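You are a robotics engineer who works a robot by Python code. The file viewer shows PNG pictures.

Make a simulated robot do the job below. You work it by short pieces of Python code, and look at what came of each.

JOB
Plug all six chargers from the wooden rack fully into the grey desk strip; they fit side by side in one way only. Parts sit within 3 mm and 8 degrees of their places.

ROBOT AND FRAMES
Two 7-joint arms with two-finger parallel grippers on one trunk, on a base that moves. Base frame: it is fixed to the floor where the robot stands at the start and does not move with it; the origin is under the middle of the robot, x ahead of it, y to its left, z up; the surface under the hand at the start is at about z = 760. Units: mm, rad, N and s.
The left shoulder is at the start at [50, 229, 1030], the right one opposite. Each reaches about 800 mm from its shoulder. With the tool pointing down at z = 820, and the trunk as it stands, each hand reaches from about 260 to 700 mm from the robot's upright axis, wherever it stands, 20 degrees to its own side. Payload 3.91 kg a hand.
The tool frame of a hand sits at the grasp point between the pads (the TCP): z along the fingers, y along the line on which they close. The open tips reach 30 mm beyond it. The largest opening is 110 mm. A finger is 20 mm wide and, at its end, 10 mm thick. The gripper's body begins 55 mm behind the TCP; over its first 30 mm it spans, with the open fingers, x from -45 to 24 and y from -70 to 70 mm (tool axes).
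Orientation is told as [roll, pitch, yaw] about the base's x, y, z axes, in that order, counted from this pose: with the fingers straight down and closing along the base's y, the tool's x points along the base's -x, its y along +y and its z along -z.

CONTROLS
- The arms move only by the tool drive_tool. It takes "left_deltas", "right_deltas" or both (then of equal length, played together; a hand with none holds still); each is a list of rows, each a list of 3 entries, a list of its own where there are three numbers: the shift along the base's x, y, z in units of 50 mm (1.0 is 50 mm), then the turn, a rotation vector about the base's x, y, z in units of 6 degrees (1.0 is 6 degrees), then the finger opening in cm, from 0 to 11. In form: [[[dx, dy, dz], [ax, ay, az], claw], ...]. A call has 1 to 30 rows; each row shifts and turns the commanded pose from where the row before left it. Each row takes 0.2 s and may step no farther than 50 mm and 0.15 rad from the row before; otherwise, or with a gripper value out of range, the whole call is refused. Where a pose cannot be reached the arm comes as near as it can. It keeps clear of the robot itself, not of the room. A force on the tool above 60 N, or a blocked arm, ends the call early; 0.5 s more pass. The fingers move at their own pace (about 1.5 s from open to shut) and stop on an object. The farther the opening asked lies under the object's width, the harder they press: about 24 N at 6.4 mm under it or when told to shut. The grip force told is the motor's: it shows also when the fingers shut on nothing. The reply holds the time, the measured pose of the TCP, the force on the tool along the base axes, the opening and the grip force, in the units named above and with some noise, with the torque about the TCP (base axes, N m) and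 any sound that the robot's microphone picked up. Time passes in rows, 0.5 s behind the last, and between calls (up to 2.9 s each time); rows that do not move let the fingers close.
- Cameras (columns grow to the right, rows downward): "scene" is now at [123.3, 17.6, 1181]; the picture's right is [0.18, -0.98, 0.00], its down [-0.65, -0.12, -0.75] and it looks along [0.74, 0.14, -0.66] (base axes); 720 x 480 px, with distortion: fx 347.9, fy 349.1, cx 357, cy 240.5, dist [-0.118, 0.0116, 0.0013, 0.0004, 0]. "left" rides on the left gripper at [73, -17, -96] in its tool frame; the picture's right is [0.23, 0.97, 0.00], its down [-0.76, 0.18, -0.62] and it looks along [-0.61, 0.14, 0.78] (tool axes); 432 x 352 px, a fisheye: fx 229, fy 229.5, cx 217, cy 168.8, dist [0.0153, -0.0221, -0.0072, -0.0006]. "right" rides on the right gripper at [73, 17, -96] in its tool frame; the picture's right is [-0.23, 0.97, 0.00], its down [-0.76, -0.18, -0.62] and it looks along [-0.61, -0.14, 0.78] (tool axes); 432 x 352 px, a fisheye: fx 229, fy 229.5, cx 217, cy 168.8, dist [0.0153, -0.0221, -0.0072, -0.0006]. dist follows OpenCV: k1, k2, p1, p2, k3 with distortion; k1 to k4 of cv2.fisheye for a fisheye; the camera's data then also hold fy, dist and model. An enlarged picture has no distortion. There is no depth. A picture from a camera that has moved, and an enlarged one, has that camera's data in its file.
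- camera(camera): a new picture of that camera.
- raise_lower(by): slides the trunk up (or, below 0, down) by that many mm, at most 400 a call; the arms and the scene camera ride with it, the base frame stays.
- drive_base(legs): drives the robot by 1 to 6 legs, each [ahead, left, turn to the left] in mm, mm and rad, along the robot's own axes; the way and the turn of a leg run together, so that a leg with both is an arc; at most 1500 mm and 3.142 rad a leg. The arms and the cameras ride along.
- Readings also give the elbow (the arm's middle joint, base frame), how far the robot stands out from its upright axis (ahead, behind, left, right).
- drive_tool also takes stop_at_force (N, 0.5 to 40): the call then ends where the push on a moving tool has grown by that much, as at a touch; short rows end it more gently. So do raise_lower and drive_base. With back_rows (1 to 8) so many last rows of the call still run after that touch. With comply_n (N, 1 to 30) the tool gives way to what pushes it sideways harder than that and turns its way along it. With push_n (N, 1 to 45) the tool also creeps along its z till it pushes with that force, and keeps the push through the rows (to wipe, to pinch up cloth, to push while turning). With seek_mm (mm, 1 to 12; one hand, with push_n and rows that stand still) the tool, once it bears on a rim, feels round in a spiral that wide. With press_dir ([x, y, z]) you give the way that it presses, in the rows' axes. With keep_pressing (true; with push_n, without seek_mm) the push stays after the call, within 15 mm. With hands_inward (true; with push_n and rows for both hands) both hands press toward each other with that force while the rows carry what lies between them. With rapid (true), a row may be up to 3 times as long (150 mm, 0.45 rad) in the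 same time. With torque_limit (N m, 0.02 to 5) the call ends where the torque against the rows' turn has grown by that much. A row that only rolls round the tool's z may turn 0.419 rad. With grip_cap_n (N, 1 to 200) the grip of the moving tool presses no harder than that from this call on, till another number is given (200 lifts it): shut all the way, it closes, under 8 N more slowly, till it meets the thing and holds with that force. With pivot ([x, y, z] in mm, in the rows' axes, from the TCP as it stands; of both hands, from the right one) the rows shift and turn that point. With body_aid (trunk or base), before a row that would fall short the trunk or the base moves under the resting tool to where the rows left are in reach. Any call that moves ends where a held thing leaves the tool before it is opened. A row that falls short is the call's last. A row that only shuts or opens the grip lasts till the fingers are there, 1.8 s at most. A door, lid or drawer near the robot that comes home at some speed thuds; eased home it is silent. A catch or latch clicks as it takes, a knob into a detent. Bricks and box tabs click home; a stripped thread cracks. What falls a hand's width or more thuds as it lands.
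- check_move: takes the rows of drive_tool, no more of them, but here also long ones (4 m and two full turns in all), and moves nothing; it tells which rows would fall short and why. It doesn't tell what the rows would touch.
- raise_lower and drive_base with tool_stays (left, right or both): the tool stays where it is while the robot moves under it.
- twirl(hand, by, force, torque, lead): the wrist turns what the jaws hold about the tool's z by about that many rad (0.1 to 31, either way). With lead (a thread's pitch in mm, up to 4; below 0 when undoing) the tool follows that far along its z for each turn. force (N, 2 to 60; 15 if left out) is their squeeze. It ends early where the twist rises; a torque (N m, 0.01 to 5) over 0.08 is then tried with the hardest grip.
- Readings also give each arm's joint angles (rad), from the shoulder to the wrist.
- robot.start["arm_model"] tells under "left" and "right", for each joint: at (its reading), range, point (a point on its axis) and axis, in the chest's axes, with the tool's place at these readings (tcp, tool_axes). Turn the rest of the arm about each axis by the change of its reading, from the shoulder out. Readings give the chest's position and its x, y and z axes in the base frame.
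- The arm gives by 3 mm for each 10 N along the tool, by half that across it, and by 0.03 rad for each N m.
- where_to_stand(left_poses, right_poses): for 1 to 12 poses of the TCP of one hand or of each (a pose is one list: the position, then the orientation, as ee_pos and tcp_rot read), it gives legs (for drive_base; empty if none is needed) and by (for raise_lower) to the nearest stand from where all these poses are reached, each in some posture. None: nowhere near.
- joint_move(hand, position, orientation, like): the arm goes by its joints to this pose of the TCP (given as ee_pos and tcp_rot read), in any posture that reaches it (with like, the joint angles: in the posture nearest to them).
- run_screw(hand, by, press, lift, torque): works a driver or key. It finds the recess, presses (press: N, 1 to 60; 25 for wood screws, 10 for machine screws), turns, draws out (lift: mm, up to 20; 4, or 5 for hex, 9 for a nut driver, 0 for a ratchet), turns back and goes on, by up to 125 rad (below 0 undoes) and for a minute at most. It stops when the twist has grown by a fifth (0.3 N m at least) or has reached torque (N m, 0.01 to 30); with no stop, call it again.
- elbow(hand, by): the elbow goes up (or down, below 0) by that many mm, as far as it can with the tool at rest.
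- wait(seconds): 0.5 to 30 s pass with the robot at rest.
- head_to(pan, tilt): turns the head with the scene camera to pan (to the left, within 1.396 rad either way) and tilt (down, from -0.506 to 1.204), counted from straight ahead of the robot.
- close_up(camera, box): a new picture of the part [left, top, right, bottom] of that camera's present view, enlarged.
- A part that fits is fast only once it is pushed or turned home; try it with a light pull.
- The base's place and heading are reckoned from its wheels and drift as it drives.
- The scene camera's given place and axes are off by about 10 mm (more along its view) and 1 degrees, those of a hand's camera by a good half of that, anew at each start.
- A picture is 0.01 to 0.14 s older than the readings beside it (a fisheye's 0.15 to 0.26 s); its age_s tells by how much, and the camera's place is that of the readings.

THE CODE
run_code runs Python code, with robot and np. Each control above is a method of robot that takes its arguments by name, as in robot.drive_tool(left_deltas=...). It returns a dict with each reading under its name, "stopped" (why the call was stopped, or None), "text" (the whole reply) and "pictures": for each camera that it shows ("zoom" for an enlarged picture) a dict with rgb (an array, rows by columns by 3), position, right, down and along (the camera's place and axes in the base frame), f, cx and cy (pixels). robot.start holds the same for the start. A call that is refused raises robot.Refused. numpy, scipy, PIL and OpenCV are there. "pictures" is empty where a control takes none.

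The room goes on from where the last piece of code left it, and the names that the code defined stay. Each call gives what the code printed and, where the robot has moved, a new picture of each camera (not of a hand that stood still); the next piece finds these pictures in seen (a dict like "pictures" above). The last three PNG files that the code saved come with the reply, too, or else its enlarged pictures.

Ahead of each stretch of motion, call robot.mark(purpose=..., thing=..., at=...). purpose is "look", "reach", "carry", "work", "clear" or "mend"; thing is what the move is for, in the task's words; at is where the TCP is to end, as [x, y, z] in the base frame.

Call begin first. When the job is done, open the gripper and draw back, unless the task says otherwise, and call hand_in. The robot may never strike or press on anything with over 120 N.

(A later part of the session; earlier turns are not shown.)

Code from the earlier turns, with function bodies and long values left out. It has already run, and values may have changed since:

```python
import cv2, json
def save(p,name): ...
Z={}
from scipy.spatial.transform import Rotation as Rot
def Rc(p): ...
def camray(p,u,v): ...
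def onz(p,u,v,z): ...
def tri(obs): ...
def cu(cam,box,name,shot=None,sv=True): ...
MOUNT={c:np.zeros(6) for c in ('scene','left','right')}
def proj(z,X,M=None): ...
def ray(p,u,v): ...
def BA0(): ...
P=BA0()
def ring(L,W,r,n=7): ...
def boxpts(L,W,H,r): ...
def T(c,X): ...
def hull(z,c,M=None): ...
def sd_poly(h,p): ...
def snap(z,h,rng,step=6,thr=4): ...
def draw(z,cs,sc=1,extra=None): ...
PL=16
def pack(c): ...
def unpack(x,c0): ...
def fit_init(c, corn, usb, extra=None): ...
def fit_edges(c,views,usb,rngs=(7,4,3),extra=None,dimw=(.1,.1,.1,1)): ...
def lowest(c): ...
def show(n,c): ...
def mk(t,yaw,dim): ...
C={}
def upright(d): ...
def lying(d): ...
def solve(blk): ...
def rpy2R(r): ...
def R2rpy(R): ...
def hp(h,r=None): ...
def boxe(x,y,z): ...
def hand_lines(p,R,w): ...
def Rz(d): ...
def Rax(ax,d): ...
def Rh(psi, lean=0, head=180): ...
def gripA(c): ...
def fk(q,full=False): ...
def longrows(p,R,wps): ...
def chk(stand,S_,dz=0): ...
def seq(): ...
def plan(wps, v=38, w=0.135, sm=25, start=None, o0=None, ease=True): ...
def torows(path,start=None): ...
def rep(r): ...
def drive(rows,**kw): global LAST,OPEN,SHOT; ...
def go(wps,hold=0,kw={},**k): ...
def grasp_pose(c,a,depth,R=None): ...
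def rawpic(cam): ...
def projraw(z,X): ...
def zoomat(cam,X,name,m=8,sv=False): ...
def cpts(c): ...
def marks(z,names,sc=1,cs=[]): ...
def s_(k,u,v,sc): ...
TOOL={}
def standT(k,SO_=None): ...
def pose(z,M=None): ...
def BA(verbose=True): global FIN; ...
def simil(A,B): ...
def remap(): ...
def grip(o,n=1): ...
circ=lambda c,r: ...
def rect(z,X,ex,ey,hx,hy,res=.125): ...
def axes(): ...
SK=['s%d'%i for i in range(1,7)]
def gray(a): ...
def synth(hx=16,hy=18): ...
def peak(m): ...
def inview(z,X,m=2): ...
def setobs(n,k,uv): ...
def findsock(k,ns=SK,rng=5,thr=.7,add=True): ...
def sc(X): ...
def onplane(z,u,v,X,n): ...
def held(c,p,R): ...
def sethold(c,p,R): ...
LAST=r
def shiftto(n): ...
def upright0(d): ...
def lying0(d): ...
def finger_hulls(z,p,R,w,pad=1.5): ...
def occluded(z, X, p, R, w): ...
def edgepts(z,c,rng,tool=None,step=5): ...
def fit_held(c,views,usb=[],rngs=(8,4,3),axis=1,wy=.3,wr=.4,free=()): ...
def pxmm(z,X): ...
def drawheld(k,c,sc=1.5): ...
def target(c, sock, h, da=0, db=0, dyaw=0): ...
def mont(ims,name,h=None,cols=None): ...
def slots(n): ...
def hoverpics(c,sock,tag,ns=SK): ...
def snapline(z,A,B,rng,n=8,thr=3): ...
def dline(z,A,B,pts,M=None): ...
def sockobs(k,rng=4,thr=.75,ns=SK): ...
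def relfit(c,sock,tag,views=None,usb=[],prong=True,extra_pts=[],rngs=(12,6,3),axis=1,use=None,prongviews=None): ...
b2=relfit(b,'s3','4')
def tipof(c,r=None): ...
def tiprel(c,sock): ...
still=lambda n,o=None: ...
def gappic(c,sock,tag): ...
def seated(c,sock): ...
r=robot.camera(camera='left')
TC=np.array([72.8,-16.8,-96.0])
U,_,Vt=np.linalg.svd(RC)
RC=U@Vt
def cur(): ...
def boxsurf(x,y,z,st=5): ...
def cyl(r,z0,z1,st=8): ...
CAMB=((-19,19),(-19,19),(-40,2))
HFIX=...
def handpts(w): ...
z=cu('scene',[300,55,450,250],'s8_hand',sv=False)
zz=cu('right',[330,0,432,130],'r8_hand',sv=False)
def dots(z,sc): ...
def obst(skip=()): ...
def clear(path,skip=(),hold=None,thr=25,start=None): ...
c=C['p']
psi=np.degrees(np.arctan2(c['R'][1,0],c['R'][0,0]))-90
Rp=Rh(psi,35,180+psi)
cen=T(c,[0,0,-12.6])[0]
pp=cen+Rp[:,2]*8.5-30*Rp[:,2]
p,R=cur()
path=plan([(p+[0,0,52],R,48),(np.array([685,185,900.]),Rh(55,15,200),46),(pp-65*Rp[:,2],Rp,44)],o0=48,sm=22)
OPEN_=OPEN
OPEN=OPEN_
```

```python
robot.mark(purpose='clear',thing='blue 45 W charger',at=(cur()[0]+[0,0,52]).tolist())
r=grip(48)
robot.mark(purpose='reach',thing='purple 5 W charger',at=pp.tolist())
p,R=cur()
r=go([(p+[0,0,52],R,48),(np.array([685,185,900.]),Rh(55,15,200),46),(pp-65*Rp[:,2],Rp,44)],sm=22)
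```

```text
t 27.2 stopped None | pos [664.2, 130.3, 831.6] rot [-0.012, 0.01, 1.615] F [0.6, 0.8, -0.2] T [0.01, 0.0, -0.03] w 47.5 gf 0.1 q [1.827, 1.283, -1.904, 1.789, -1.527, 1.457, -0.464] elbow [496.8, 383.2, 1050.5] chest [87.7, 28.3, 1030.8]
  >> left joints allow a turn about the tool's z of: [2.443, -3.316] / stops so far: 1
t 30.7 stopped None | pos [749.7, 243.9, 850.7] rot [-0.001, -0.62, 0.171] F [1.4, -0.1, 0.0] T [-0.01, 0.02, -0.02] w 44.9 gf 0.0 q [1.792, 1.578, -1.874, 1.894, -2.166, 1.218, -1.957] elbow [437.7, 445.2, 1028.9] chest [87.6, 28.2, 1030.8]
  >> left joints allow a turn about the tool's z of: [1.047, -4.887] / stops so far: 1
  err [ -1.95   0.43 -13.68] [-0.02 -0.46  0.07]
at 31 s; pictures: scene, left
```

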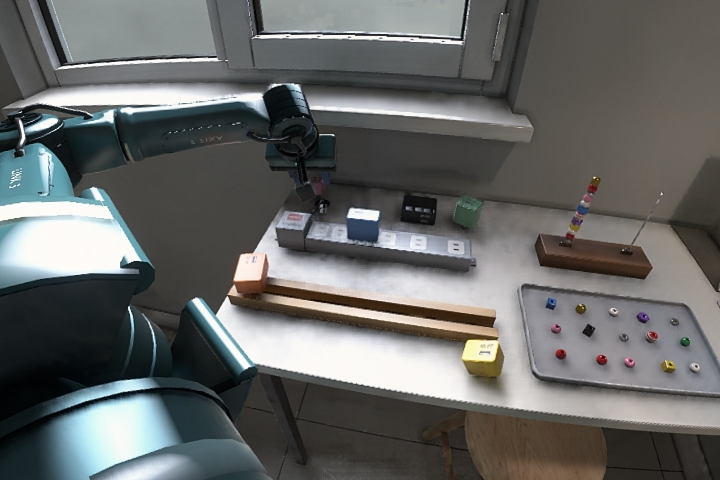

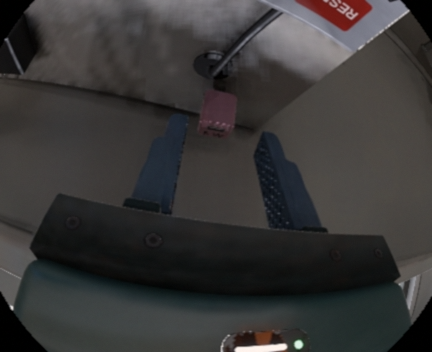

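```python
p,R=cur(); print(p,R2rpy(R))
zoomat('left',cpts(C['p']),'l9_p',m=14); cu('left',[160,100,300,175],'l9_f',sv=False); zoomat('scene',cpts(C['b']),'s9_b',m=12); zoomat('scene',cpts(C['p']),'s9_p',m=14)
TOOL['l9_f']=(p,R,LAST['left_grip_width'])
mont([draw(Z['l9_p'],[C['p']],2),draw(Z['l9_f'],[],2,hand_lines(*TOOL['l9_f']))],'h0.png')
mont([marks(Z['s9_b'],SK,1.3,[C['b']]),draw(Z['s9_p'],[C['p']],1.3,hand_lines(*TOOL['l9_f']))],'h1.png')
```

```text
[748.97 242.81 849.98] [-0.   -0.62  0.17]
at 31 s; pictures: h0.png, h1.png
```

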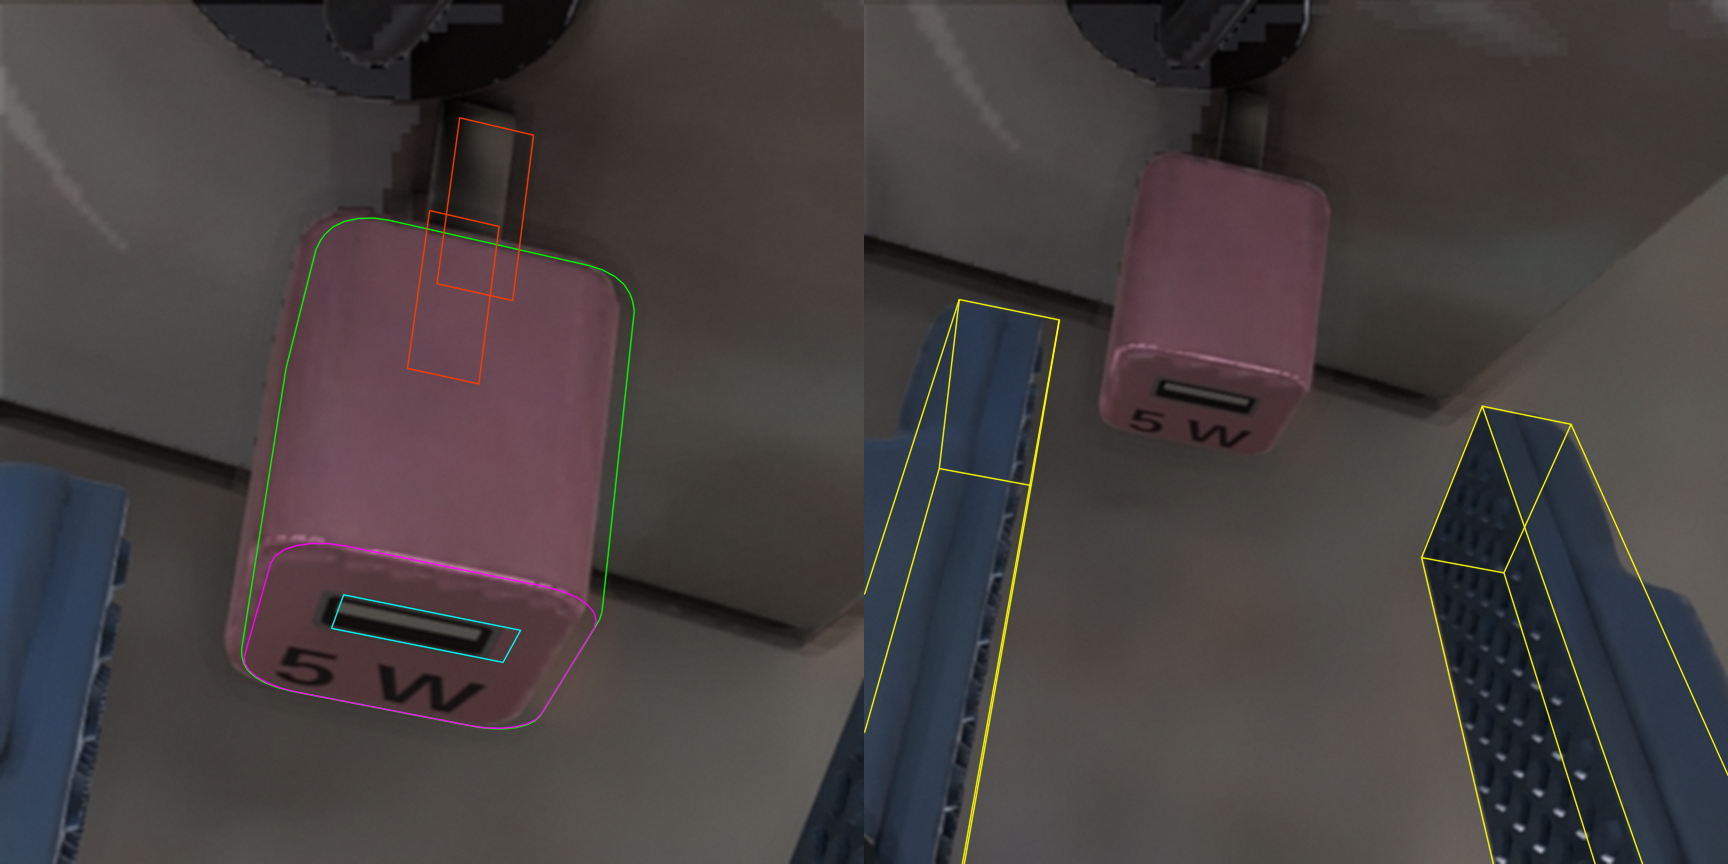

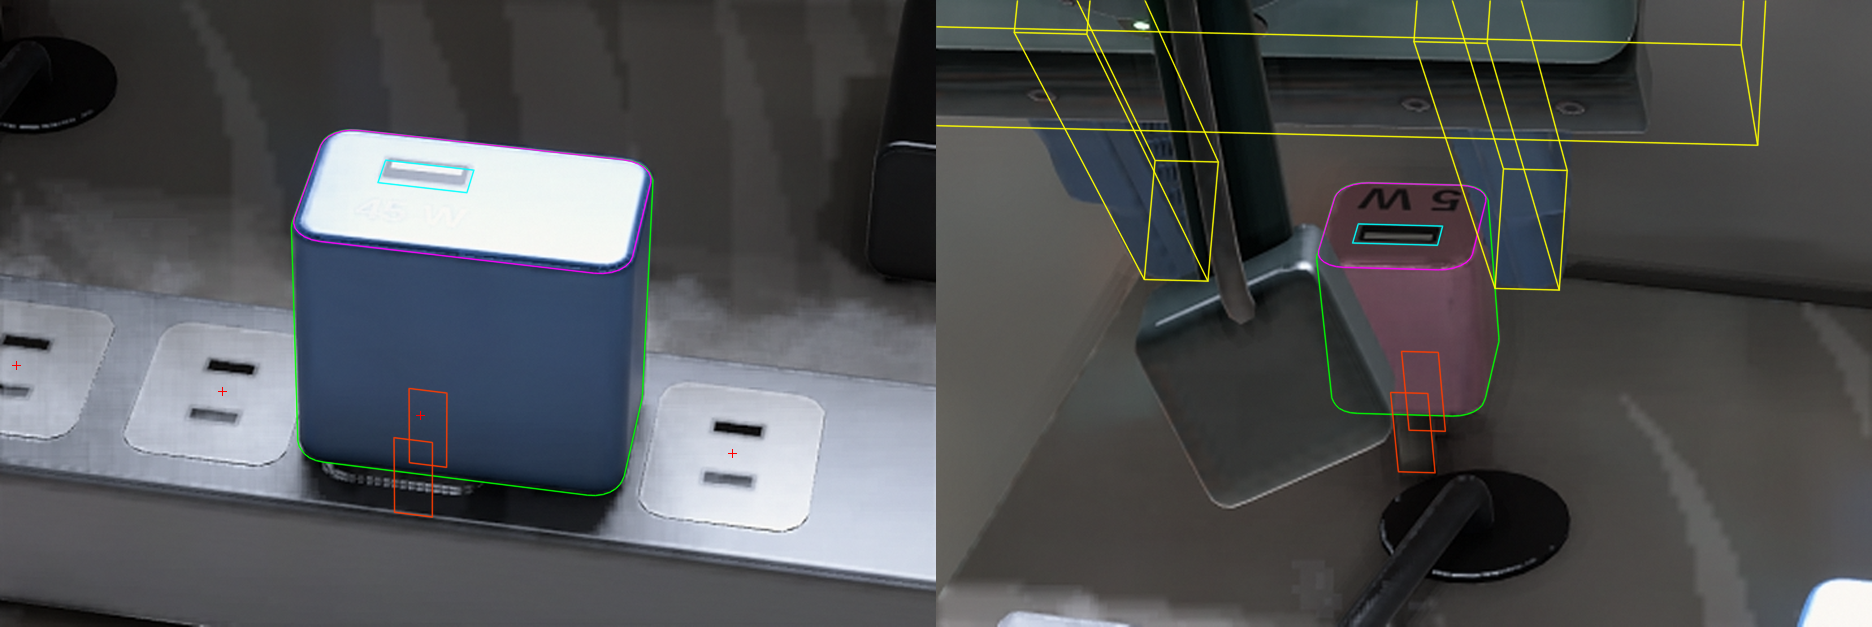

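```python
robot.mark(purpose='reach',thing='purple 5 W charger',at=pp.tolist())
pp2=pp-0.7*Rp[:,1]
r=go([(pp2-25*Rp[:,2],Rp,42),(pp2,Rp,40)],v=18,sm=10,hold=1)
p,R=cur(); e=(pp2-p)@R; print('off',e)
if abs(e[1])<1.6 and np.abs(e).max()<3: r=grip(12,2)
PG=cur()
```

```text
t 32.5 stopped None | pos [787.6, 249.1, 810.6] rot [-0.002, -0.606, 0.174] F [1.2, 0.0, 0.4] T [0.02, 0.01, 0.02] w 39.8 gf 0.1 q [1.705, 1.475, -1.916, 1.696, -2.154, 1.056, -1.969] elbow [462.0, 423.3, 1029.3] chest [87.6, 28.3, 1030.8]
  >> left joints allow a turn about the tool's z of: [1.047, -4.887] / stops so far: 1
  err [ 0.47  0.79 -0.02] [-0.12  0.23  0.18]
off [ 0.48 -0.7  -0.36]
t 33.5 stopped None | pos [787.6, 249.1, 810.7] rot [-0.002, -0.606, 0.174] F [-0.5, 0.0, 1.1] T [0.0, -0.02, -0.02] w 25.4 gf 23.9 q [1.705, 1.475, -1.916, 1.696, -2.154, 1.056, -1.969] elbow [462.0, 423.3, 1029.3] chest [87.6, 28.3, 1030.8]
  >> left joints allow a turn about the tool's z of: [1.047, -4.887] / stops so far: 1
at 34 s; pictures: scene, left
```

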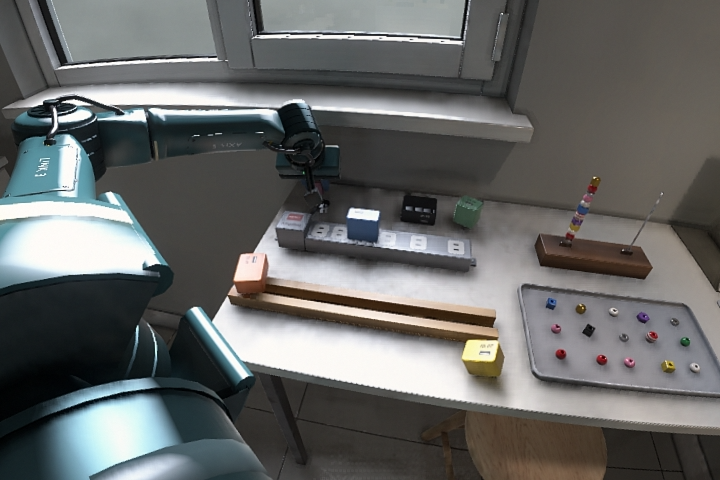

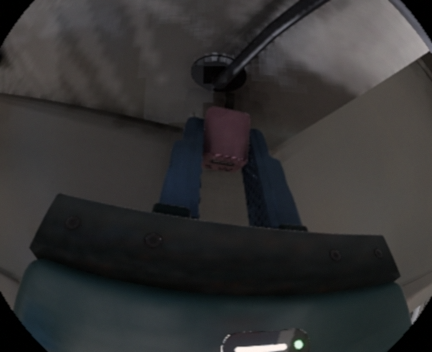

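```python
C['p']['dim'][0]=25.6
pu=sethold(dict(C['p']),*PG); pu['ht'][1]=0
zoomat('left',cpts(C['p']),'l10_h',m=10); TOOL['l10_h']=(*cur(),LAST['left_grip_width'])
pu1=fit_held(pu,['l10_h'],rngs=(14,6,3),axis=0); print(pu['ht'],pu['hR'].round(3).tolist())
mont([drawheld('l10_h',pu,2),drawheld('l10_h',pu1,2)],'h0.png')
ex,ey=axes()
rk=sc(P['rk_lf']); rr=sc(P['rk_rb']); r2=sc(P['rk2_rf']); rf=sc(P['rk_rf']); print(rk,rf,rr,r2)
gmid=(rr[1]+r2[1])/2+(rk[1]-rf[1])*.5
P['rack']=np.r_[(P['s1']+100*ex+gmid*ey)[:2],rr[2]]; print(P['rack'])
ps,Rs=target(pu,'rack',-16,dyaw=240); print(ps,R2rpy(Rs))
p,R=cur()
WP=[(p+[-6,-1,22],R,12),(p+[-50,-10,72],Rh(14,35,194),12),(np.array([630,170,892.]),Rh(40,35,220),12),(ps+[6,4,58],Rs,12),(ps+[0,0,24],Rs,12)]
path=plan(WP,sm=18); clear(path,skip='p',hold=pu)
full=WP+[(ps,Rs,12),(ps+[-10,-15,50],Rh(90,20,243),40),(ps+[7,14,45],Rh(153),40),(ps+[7,14,0],Rh(153),40),(np.array([600,140,900.]),Rh(213),40),(np.array([663,165,826.]),Rh(272),40)]
print(robot.check_move(left_deltas=longrows(p,R,full))['text'])
```

```text
held ht [-6.7  -0.87 11.19] hR [[0.0, 0.824, -0.566], [1.0, -0.0, 0.0], [0.0, -0.566, -0.824]] dim [25.63 27.32 28.78  4.97] mad 0.29 {'l10_h': 82}
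[-6.7   0.   10.89] [[-0.003, 0.822, -0.569], [1.0, 0.003, -0.0], [0.002, -0.569, -0.823]]
[ -99.25 -163.54  782.51] [ 289.35 -162.81  782.49] [ 289.32 -149.11  782.51] [ 289.41 -129.69  782.51]
[525.49  95.24 782.51]
[520.31  84.73 816.43] [-0.   -0.61  1.08]
clearance {('prong', 'desk'): (3.2, 0.0), ('prong', 'rail1'): (8.6, 12.7), ('prong', 'rail2'): (8.8, 12.7), ('held', 'desk'): (19.2, 0.0), ('body', 'sill'): (19.3, 1.7), ('fing', 'desk'): (22.8, 0.0), ('held', 'rail1'): (24.0, 12.7), ('held', 'rail2'): (24.0, 12.7), ('fing', 'b'): (24.9, 7.0), ('prong', 'b'): (24.9, 7.0)} rows 13
every row is in reach
at 34 s; pictures: scene, h0.png
```

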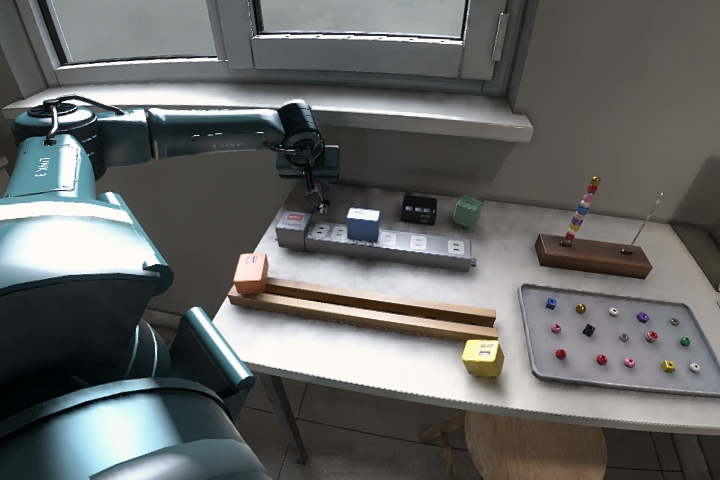

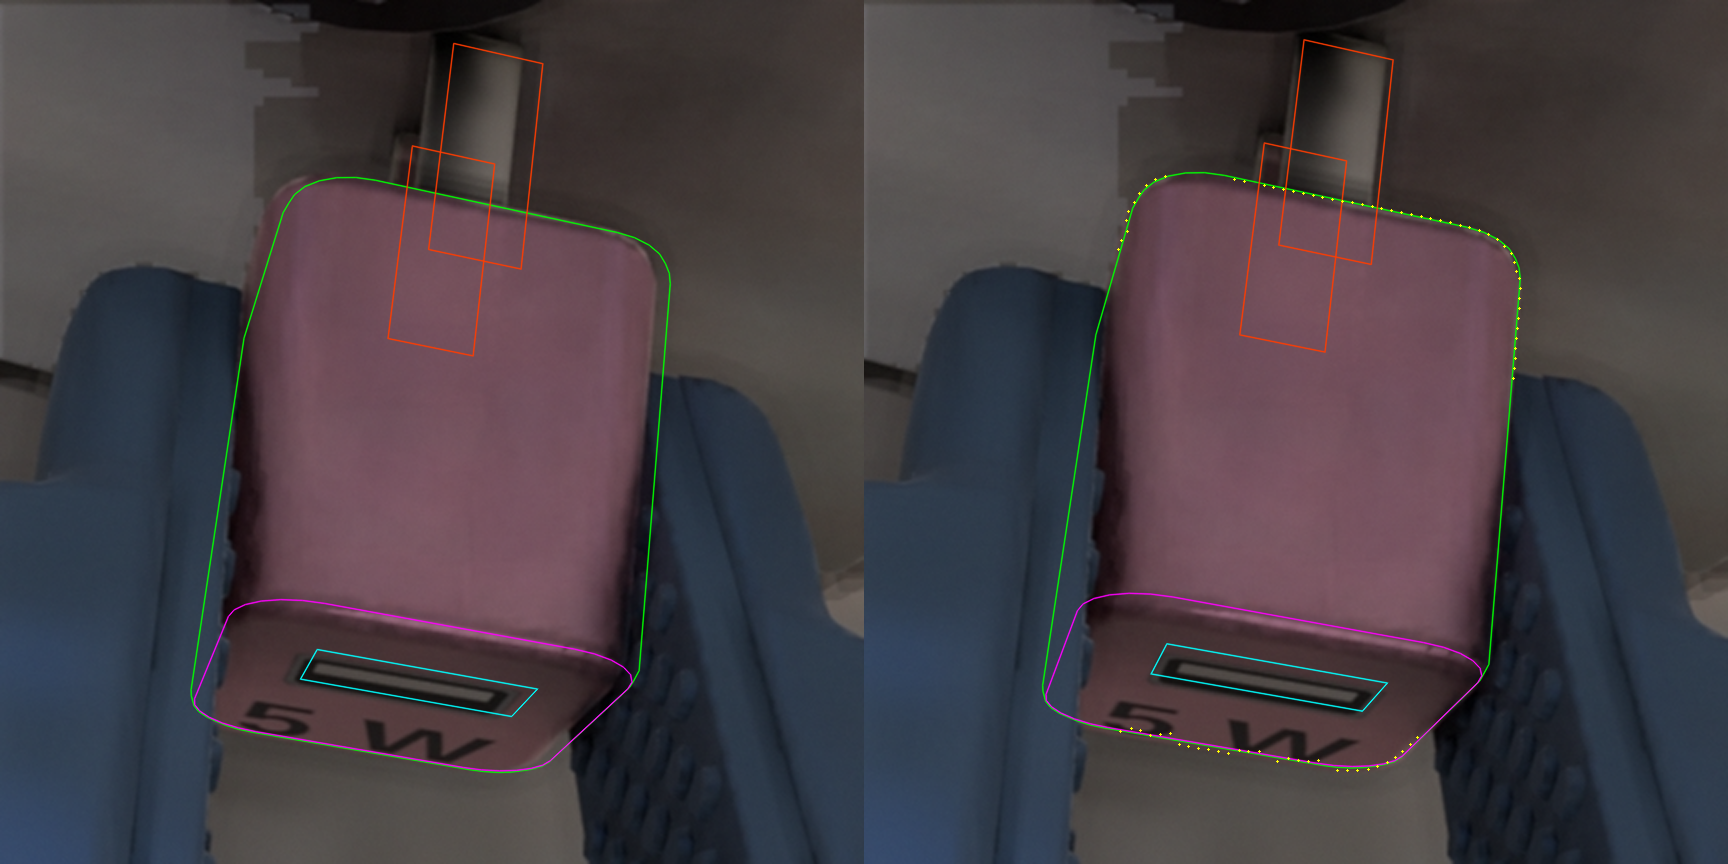

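```python
C['p']['usb'][0]=0; pu['usb'][0]=0; pu['pa']=0
ps,Rs=target(pu,'rack',-16,dyaw=240)
robot.mark(purpose='carry',thing='purple 5 W charger',at=ps.tolist())
WP=[(p+[-8,-1,20],R,12),(p+[-52,-10,70],Rh(14,35,194),12),(np.array([630,170,894.]),Rh(40,35,220),12),(ps+[6,4,58],Rs,12),(ps+[0,0,22],Rs,12)]
r=go(WP,sm=18,hold=1)
def rails():
    ex,ey=axes(); return [np.array([P['rack']+a*ex+b_*ey for a in(-60,60)]) for b_ in (-23.4,-9.7,9.7,23.4)]
h=held(pu,*cur())
zoomat('left',np.r_[cpts(h),[P['rack']]],'l11_h',m=30); zoomat('scene',np.r_[cpts(h),[P['rack']]],'s11_h',m=15);zoomat('right',np.r_[cpts(h),[P['rack']]],'r11_h',m=10)
mont([draw(Z[k],[h],1.5,rails()) for k in ('l11_h','s11_h','r11_h')],'h0.png',h=640)
```

```text
t 36.5 stopped None | pos [519.7, 86.4, 838.0] rot [0.0, -0.608, 1.085] F [0.0, -0.5, -0.5] T [0.0, -0.01, 0.04] w 25.4 gf 23.8 q [1.925, 0.822, -2.114, 2.253, -1.627, 1.81, -0.117] elbow [548.4, 258.8, 1101.6] chest [88.5, 29.3, 1032.5]
  >> left joints allow a turn about the tool's z of: [2.793, -3.142] / stops so far: 1
  err [-0.39  1.08  0.3 ] [ 0.09 -0.03  0.12]
at 37 s; pictures: scene, left, h0.png
```

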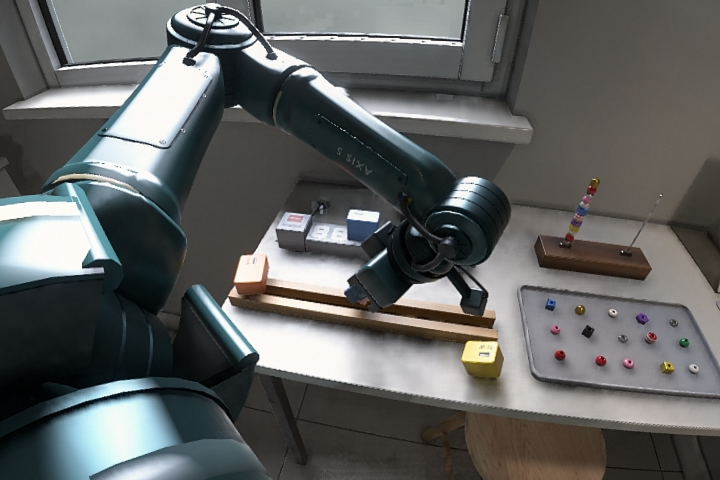

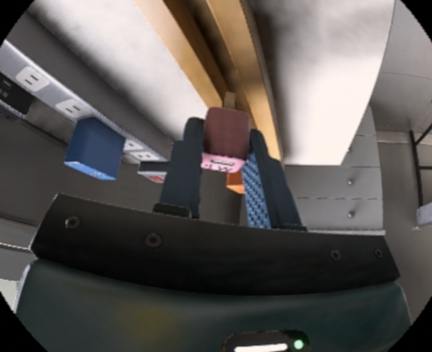

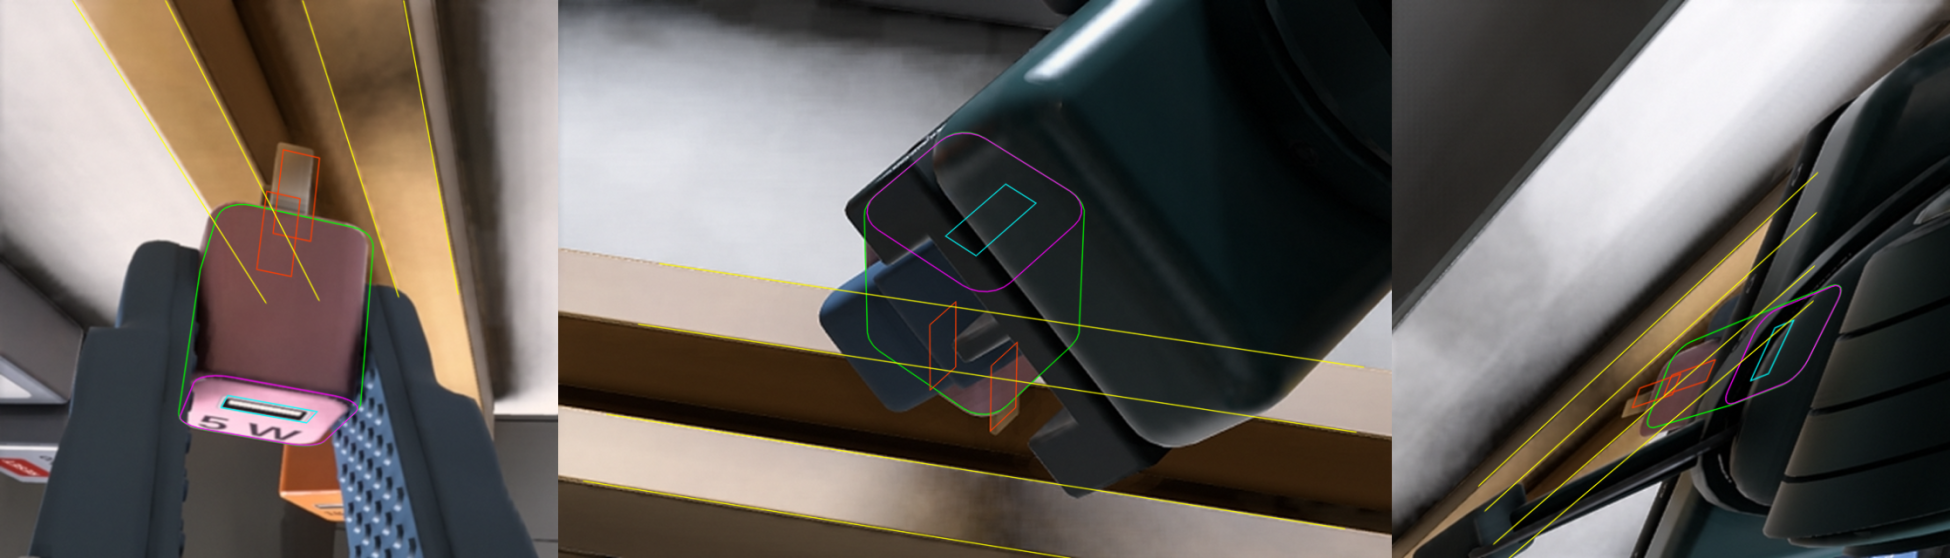

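```python
path=[(ps+[0,0,h_],Rs,12) for h_ in (16,10,5,2,0,-1.5,-3)]
r=drive(torows(path),stop_at_force=3); 
h=held(pu,*cur()); print('bottom z',T(h,[0,0,-h['dim'][2]]),h['R'][:,2])
```

```text
t 38.4 stopped stopped in row 6 (left hand): the force on the tool changed by as much as was asked; the commanded pose now lies on the row's line, as far along as the tool got | pos [521.5, 85.4, 817.2] rot [0.0, -0.608, 1.085] F [0.3, 0.1, 0.2] T [0.02, 0.01, 0.03] w 25.4 gf 24.3 q [1.897, 0.798, -2.154, 2.234, -1.665, 1.765, -0.103] elbow [553.3, 254.3, 1093.9] chest [87.8, 27.1, 1030.1]
  >> left joints allow a turn about the tool's z of: [2.793, -3.142] / stops so far: 1 / stopped in row 6 (left hand): the force on the tool changed by as much as was asked; the commanded pose now lies on the row's line, as far along as the tool got
bottom z [[526.67  93.36 784.53]] [-0. -0.  1.]
at 38 s; pictures: scene, left
```

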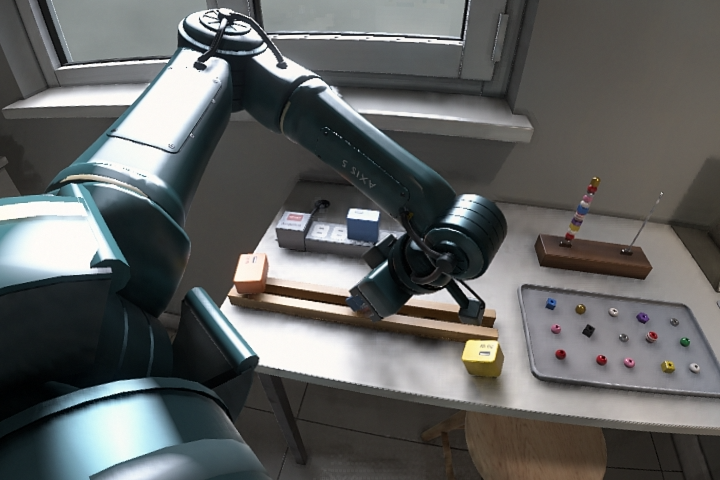

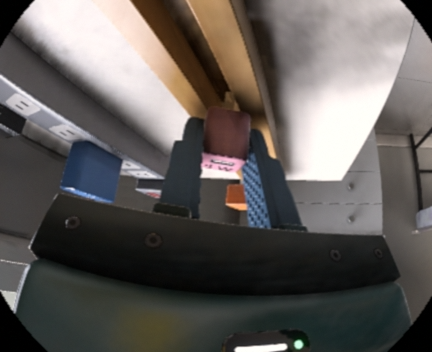

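```python
h=held(pu,*cur()); h['t'][2]=P['rack'][2]+h['dim'][2]; C['p']=h
def gripB(c): return np.stack([-c['R'][:,0],c['R'][:,1],-c['R'][:,2]],1)
psi=np.degrees(np.arctan2(h['R'][1,0],h['R'][0,0])); print(psi)
Rg=Rh(psi); pg=h['t']+[0,0,8.]
robot.mark(purpose='clear',thing='purple 5 W charger',at=(pg+[0,0,40]).tolist())
r=grip(46)
robot.mark(purpose='reach',thing='purple 5 W charger',at=pg.tolist())
p,R=cur()
WP=[(p+[-4,-8,30],Rh(68,32,242),48),(pg+[0,0,36],Rg,48)]
clear(plan(WP,sm=15))
r=go(WP,sm=15,hold=1)
zoomat('left',cpts(h),'l12_p',m=14); zoomat('scene',cpts(h),'s12_p',m=10);zoomat('right',cpts(h),'r12_p',m=8)
mont([draw(Z[k],[h],1.5,rails()) for k in ('l12_p','s12_p','r12_p')],'h0.png',h=640)
```

```text
151.99811648890284
t 39.2 stopped None | pos [521.3, 85.5, 817.1] rot [0.0, -0.605, 1.077] F [-1.0, -0.4, -0.1] T [0.0, 0.03, 0.03] w 46.0 gf 0.0 q [1.897, 0.799, -2.155, 2.238, -1.669, 1.765, -0.108] elbow [551.9, 249.4, 1094.0] chest [87.8, 27.1, 1030.2]
  >> left joints allow a turn about the tool's z of: [2.793, -3.142] / stops so far: 1
clearance {('fing', 'rail1'): (7.4, 0.0), ('fing', 'rail2'): (7.7, 0.0), ('fing', 'p'): (9.6, 0.7)} rows 15
t 42.6 stopped None | pos [525.9, 93.8, 855.0] rot [0.002, -0.002, 2.662] F [-0.2, 0.2, -0.1] T [-0.01, 0.02, 0.02] w 47.9 gf 0.0 q [1.936, 1.318, -1.939, 2.285, -1.51, 1.503, 1.04] elbow [491.5, 393.5, 1066.4] chest [87.7, 28.8, 1038.8]
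  >> left joints allow a turn about the tool's z of: [4.014, -1.92] / stops so far: 1
  err [-0.71  1.12  0.62] [0.07 0.07 0.5 ]
at 43 s; pictures: scene, left, h0.png
```

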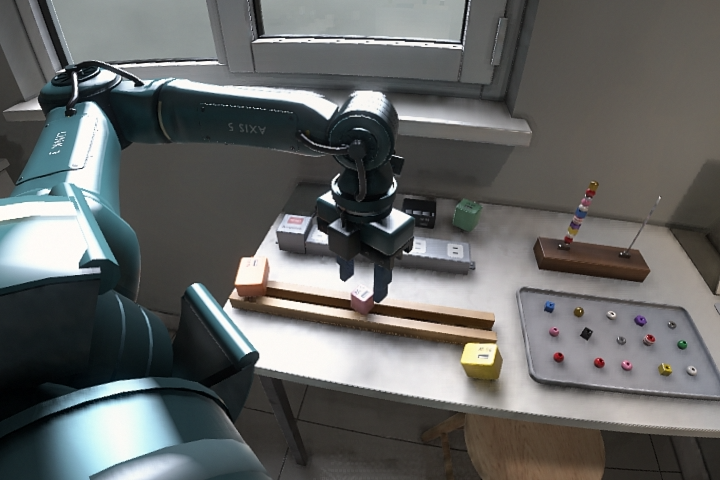

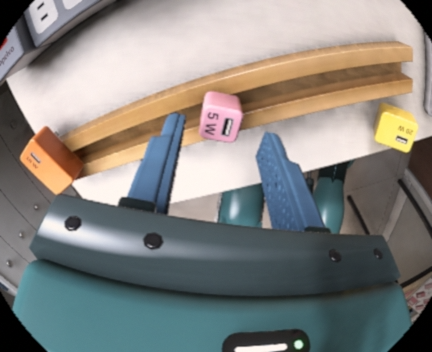

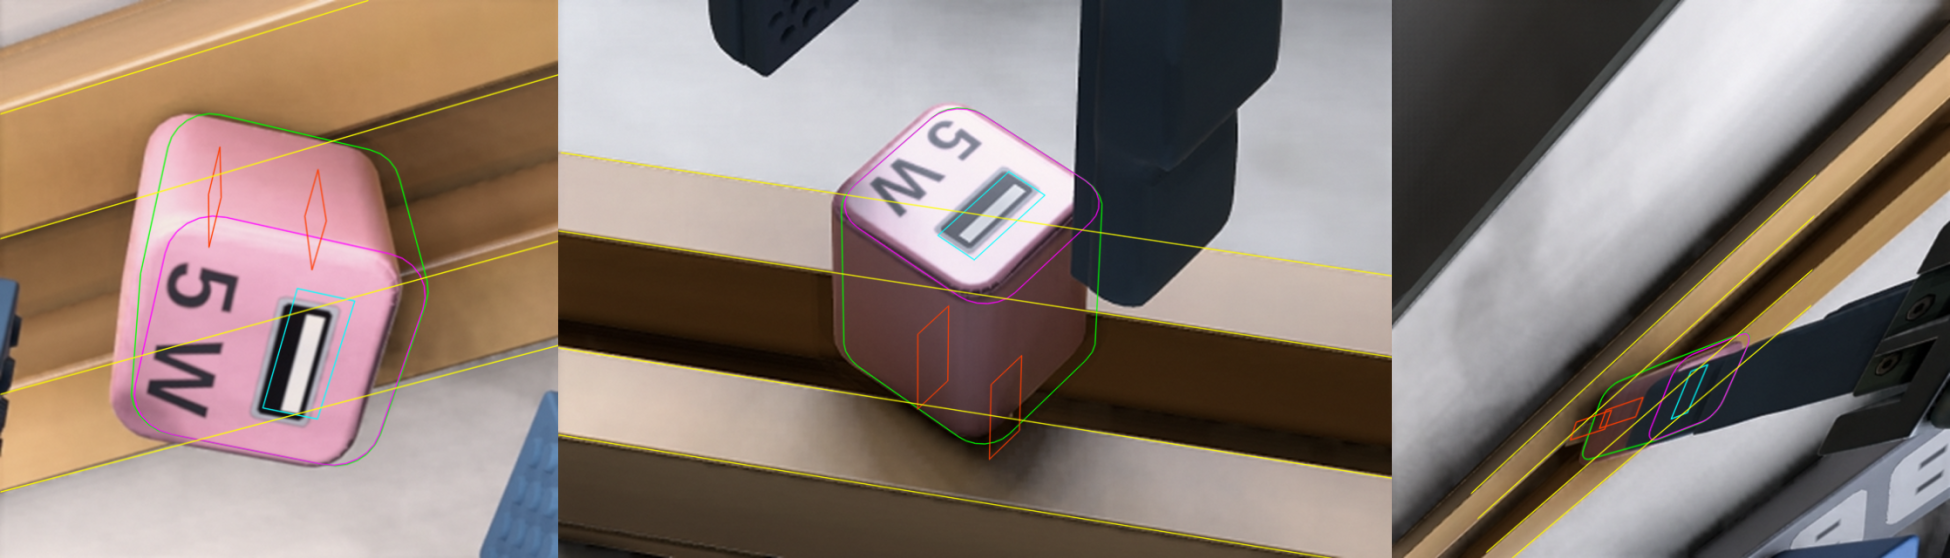

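```python
def toolof(k):
    z=Z[k]; U,_,Vt=np.linalg.svd(Rc(z)); R=U@Vt@RC.T; return np.array(z['position'])-R@TC,R
zoomat('left',cpts(C['p']),'l12_p',m=14)
zoomat('left',np.r_[cpts(C['y']),[P['rk2_rf'],P['rk_rf']]],'l12_y'); zoomat('left',cpts(C['o']),'l12_o'); zoomat('left',[P['s1'],P['s2']],'l12_s',m=14); cu('left',[160,100,300,175],'l12_f',sv=False)
zoomat('scene',cpts(C['p']),'s12_p',m=10); zoomat('scene',[P['s5'],P['s6']],'s12_s',m=14); zoomat('scene',cpts(C['y']),'s12_y')
TOOL['l12_f']=(*toolof('l12_f'),LAST['left_grip_width'])
mont([marks(Z[k],P,1.5) for k in ('l12_y','l12_o','l12_s')],'h0.png')
mont([draw(Z['l12_f'],[],2),draw(Z['l12_p'],[],2)],'h1.png')
mont([draw(Z['s12_p'],[],1),marks(Z['s12_y'],P,1)],'h2.png')
```

```text
at 43 s; pictures: h0.png, h1.png, h2.png
```

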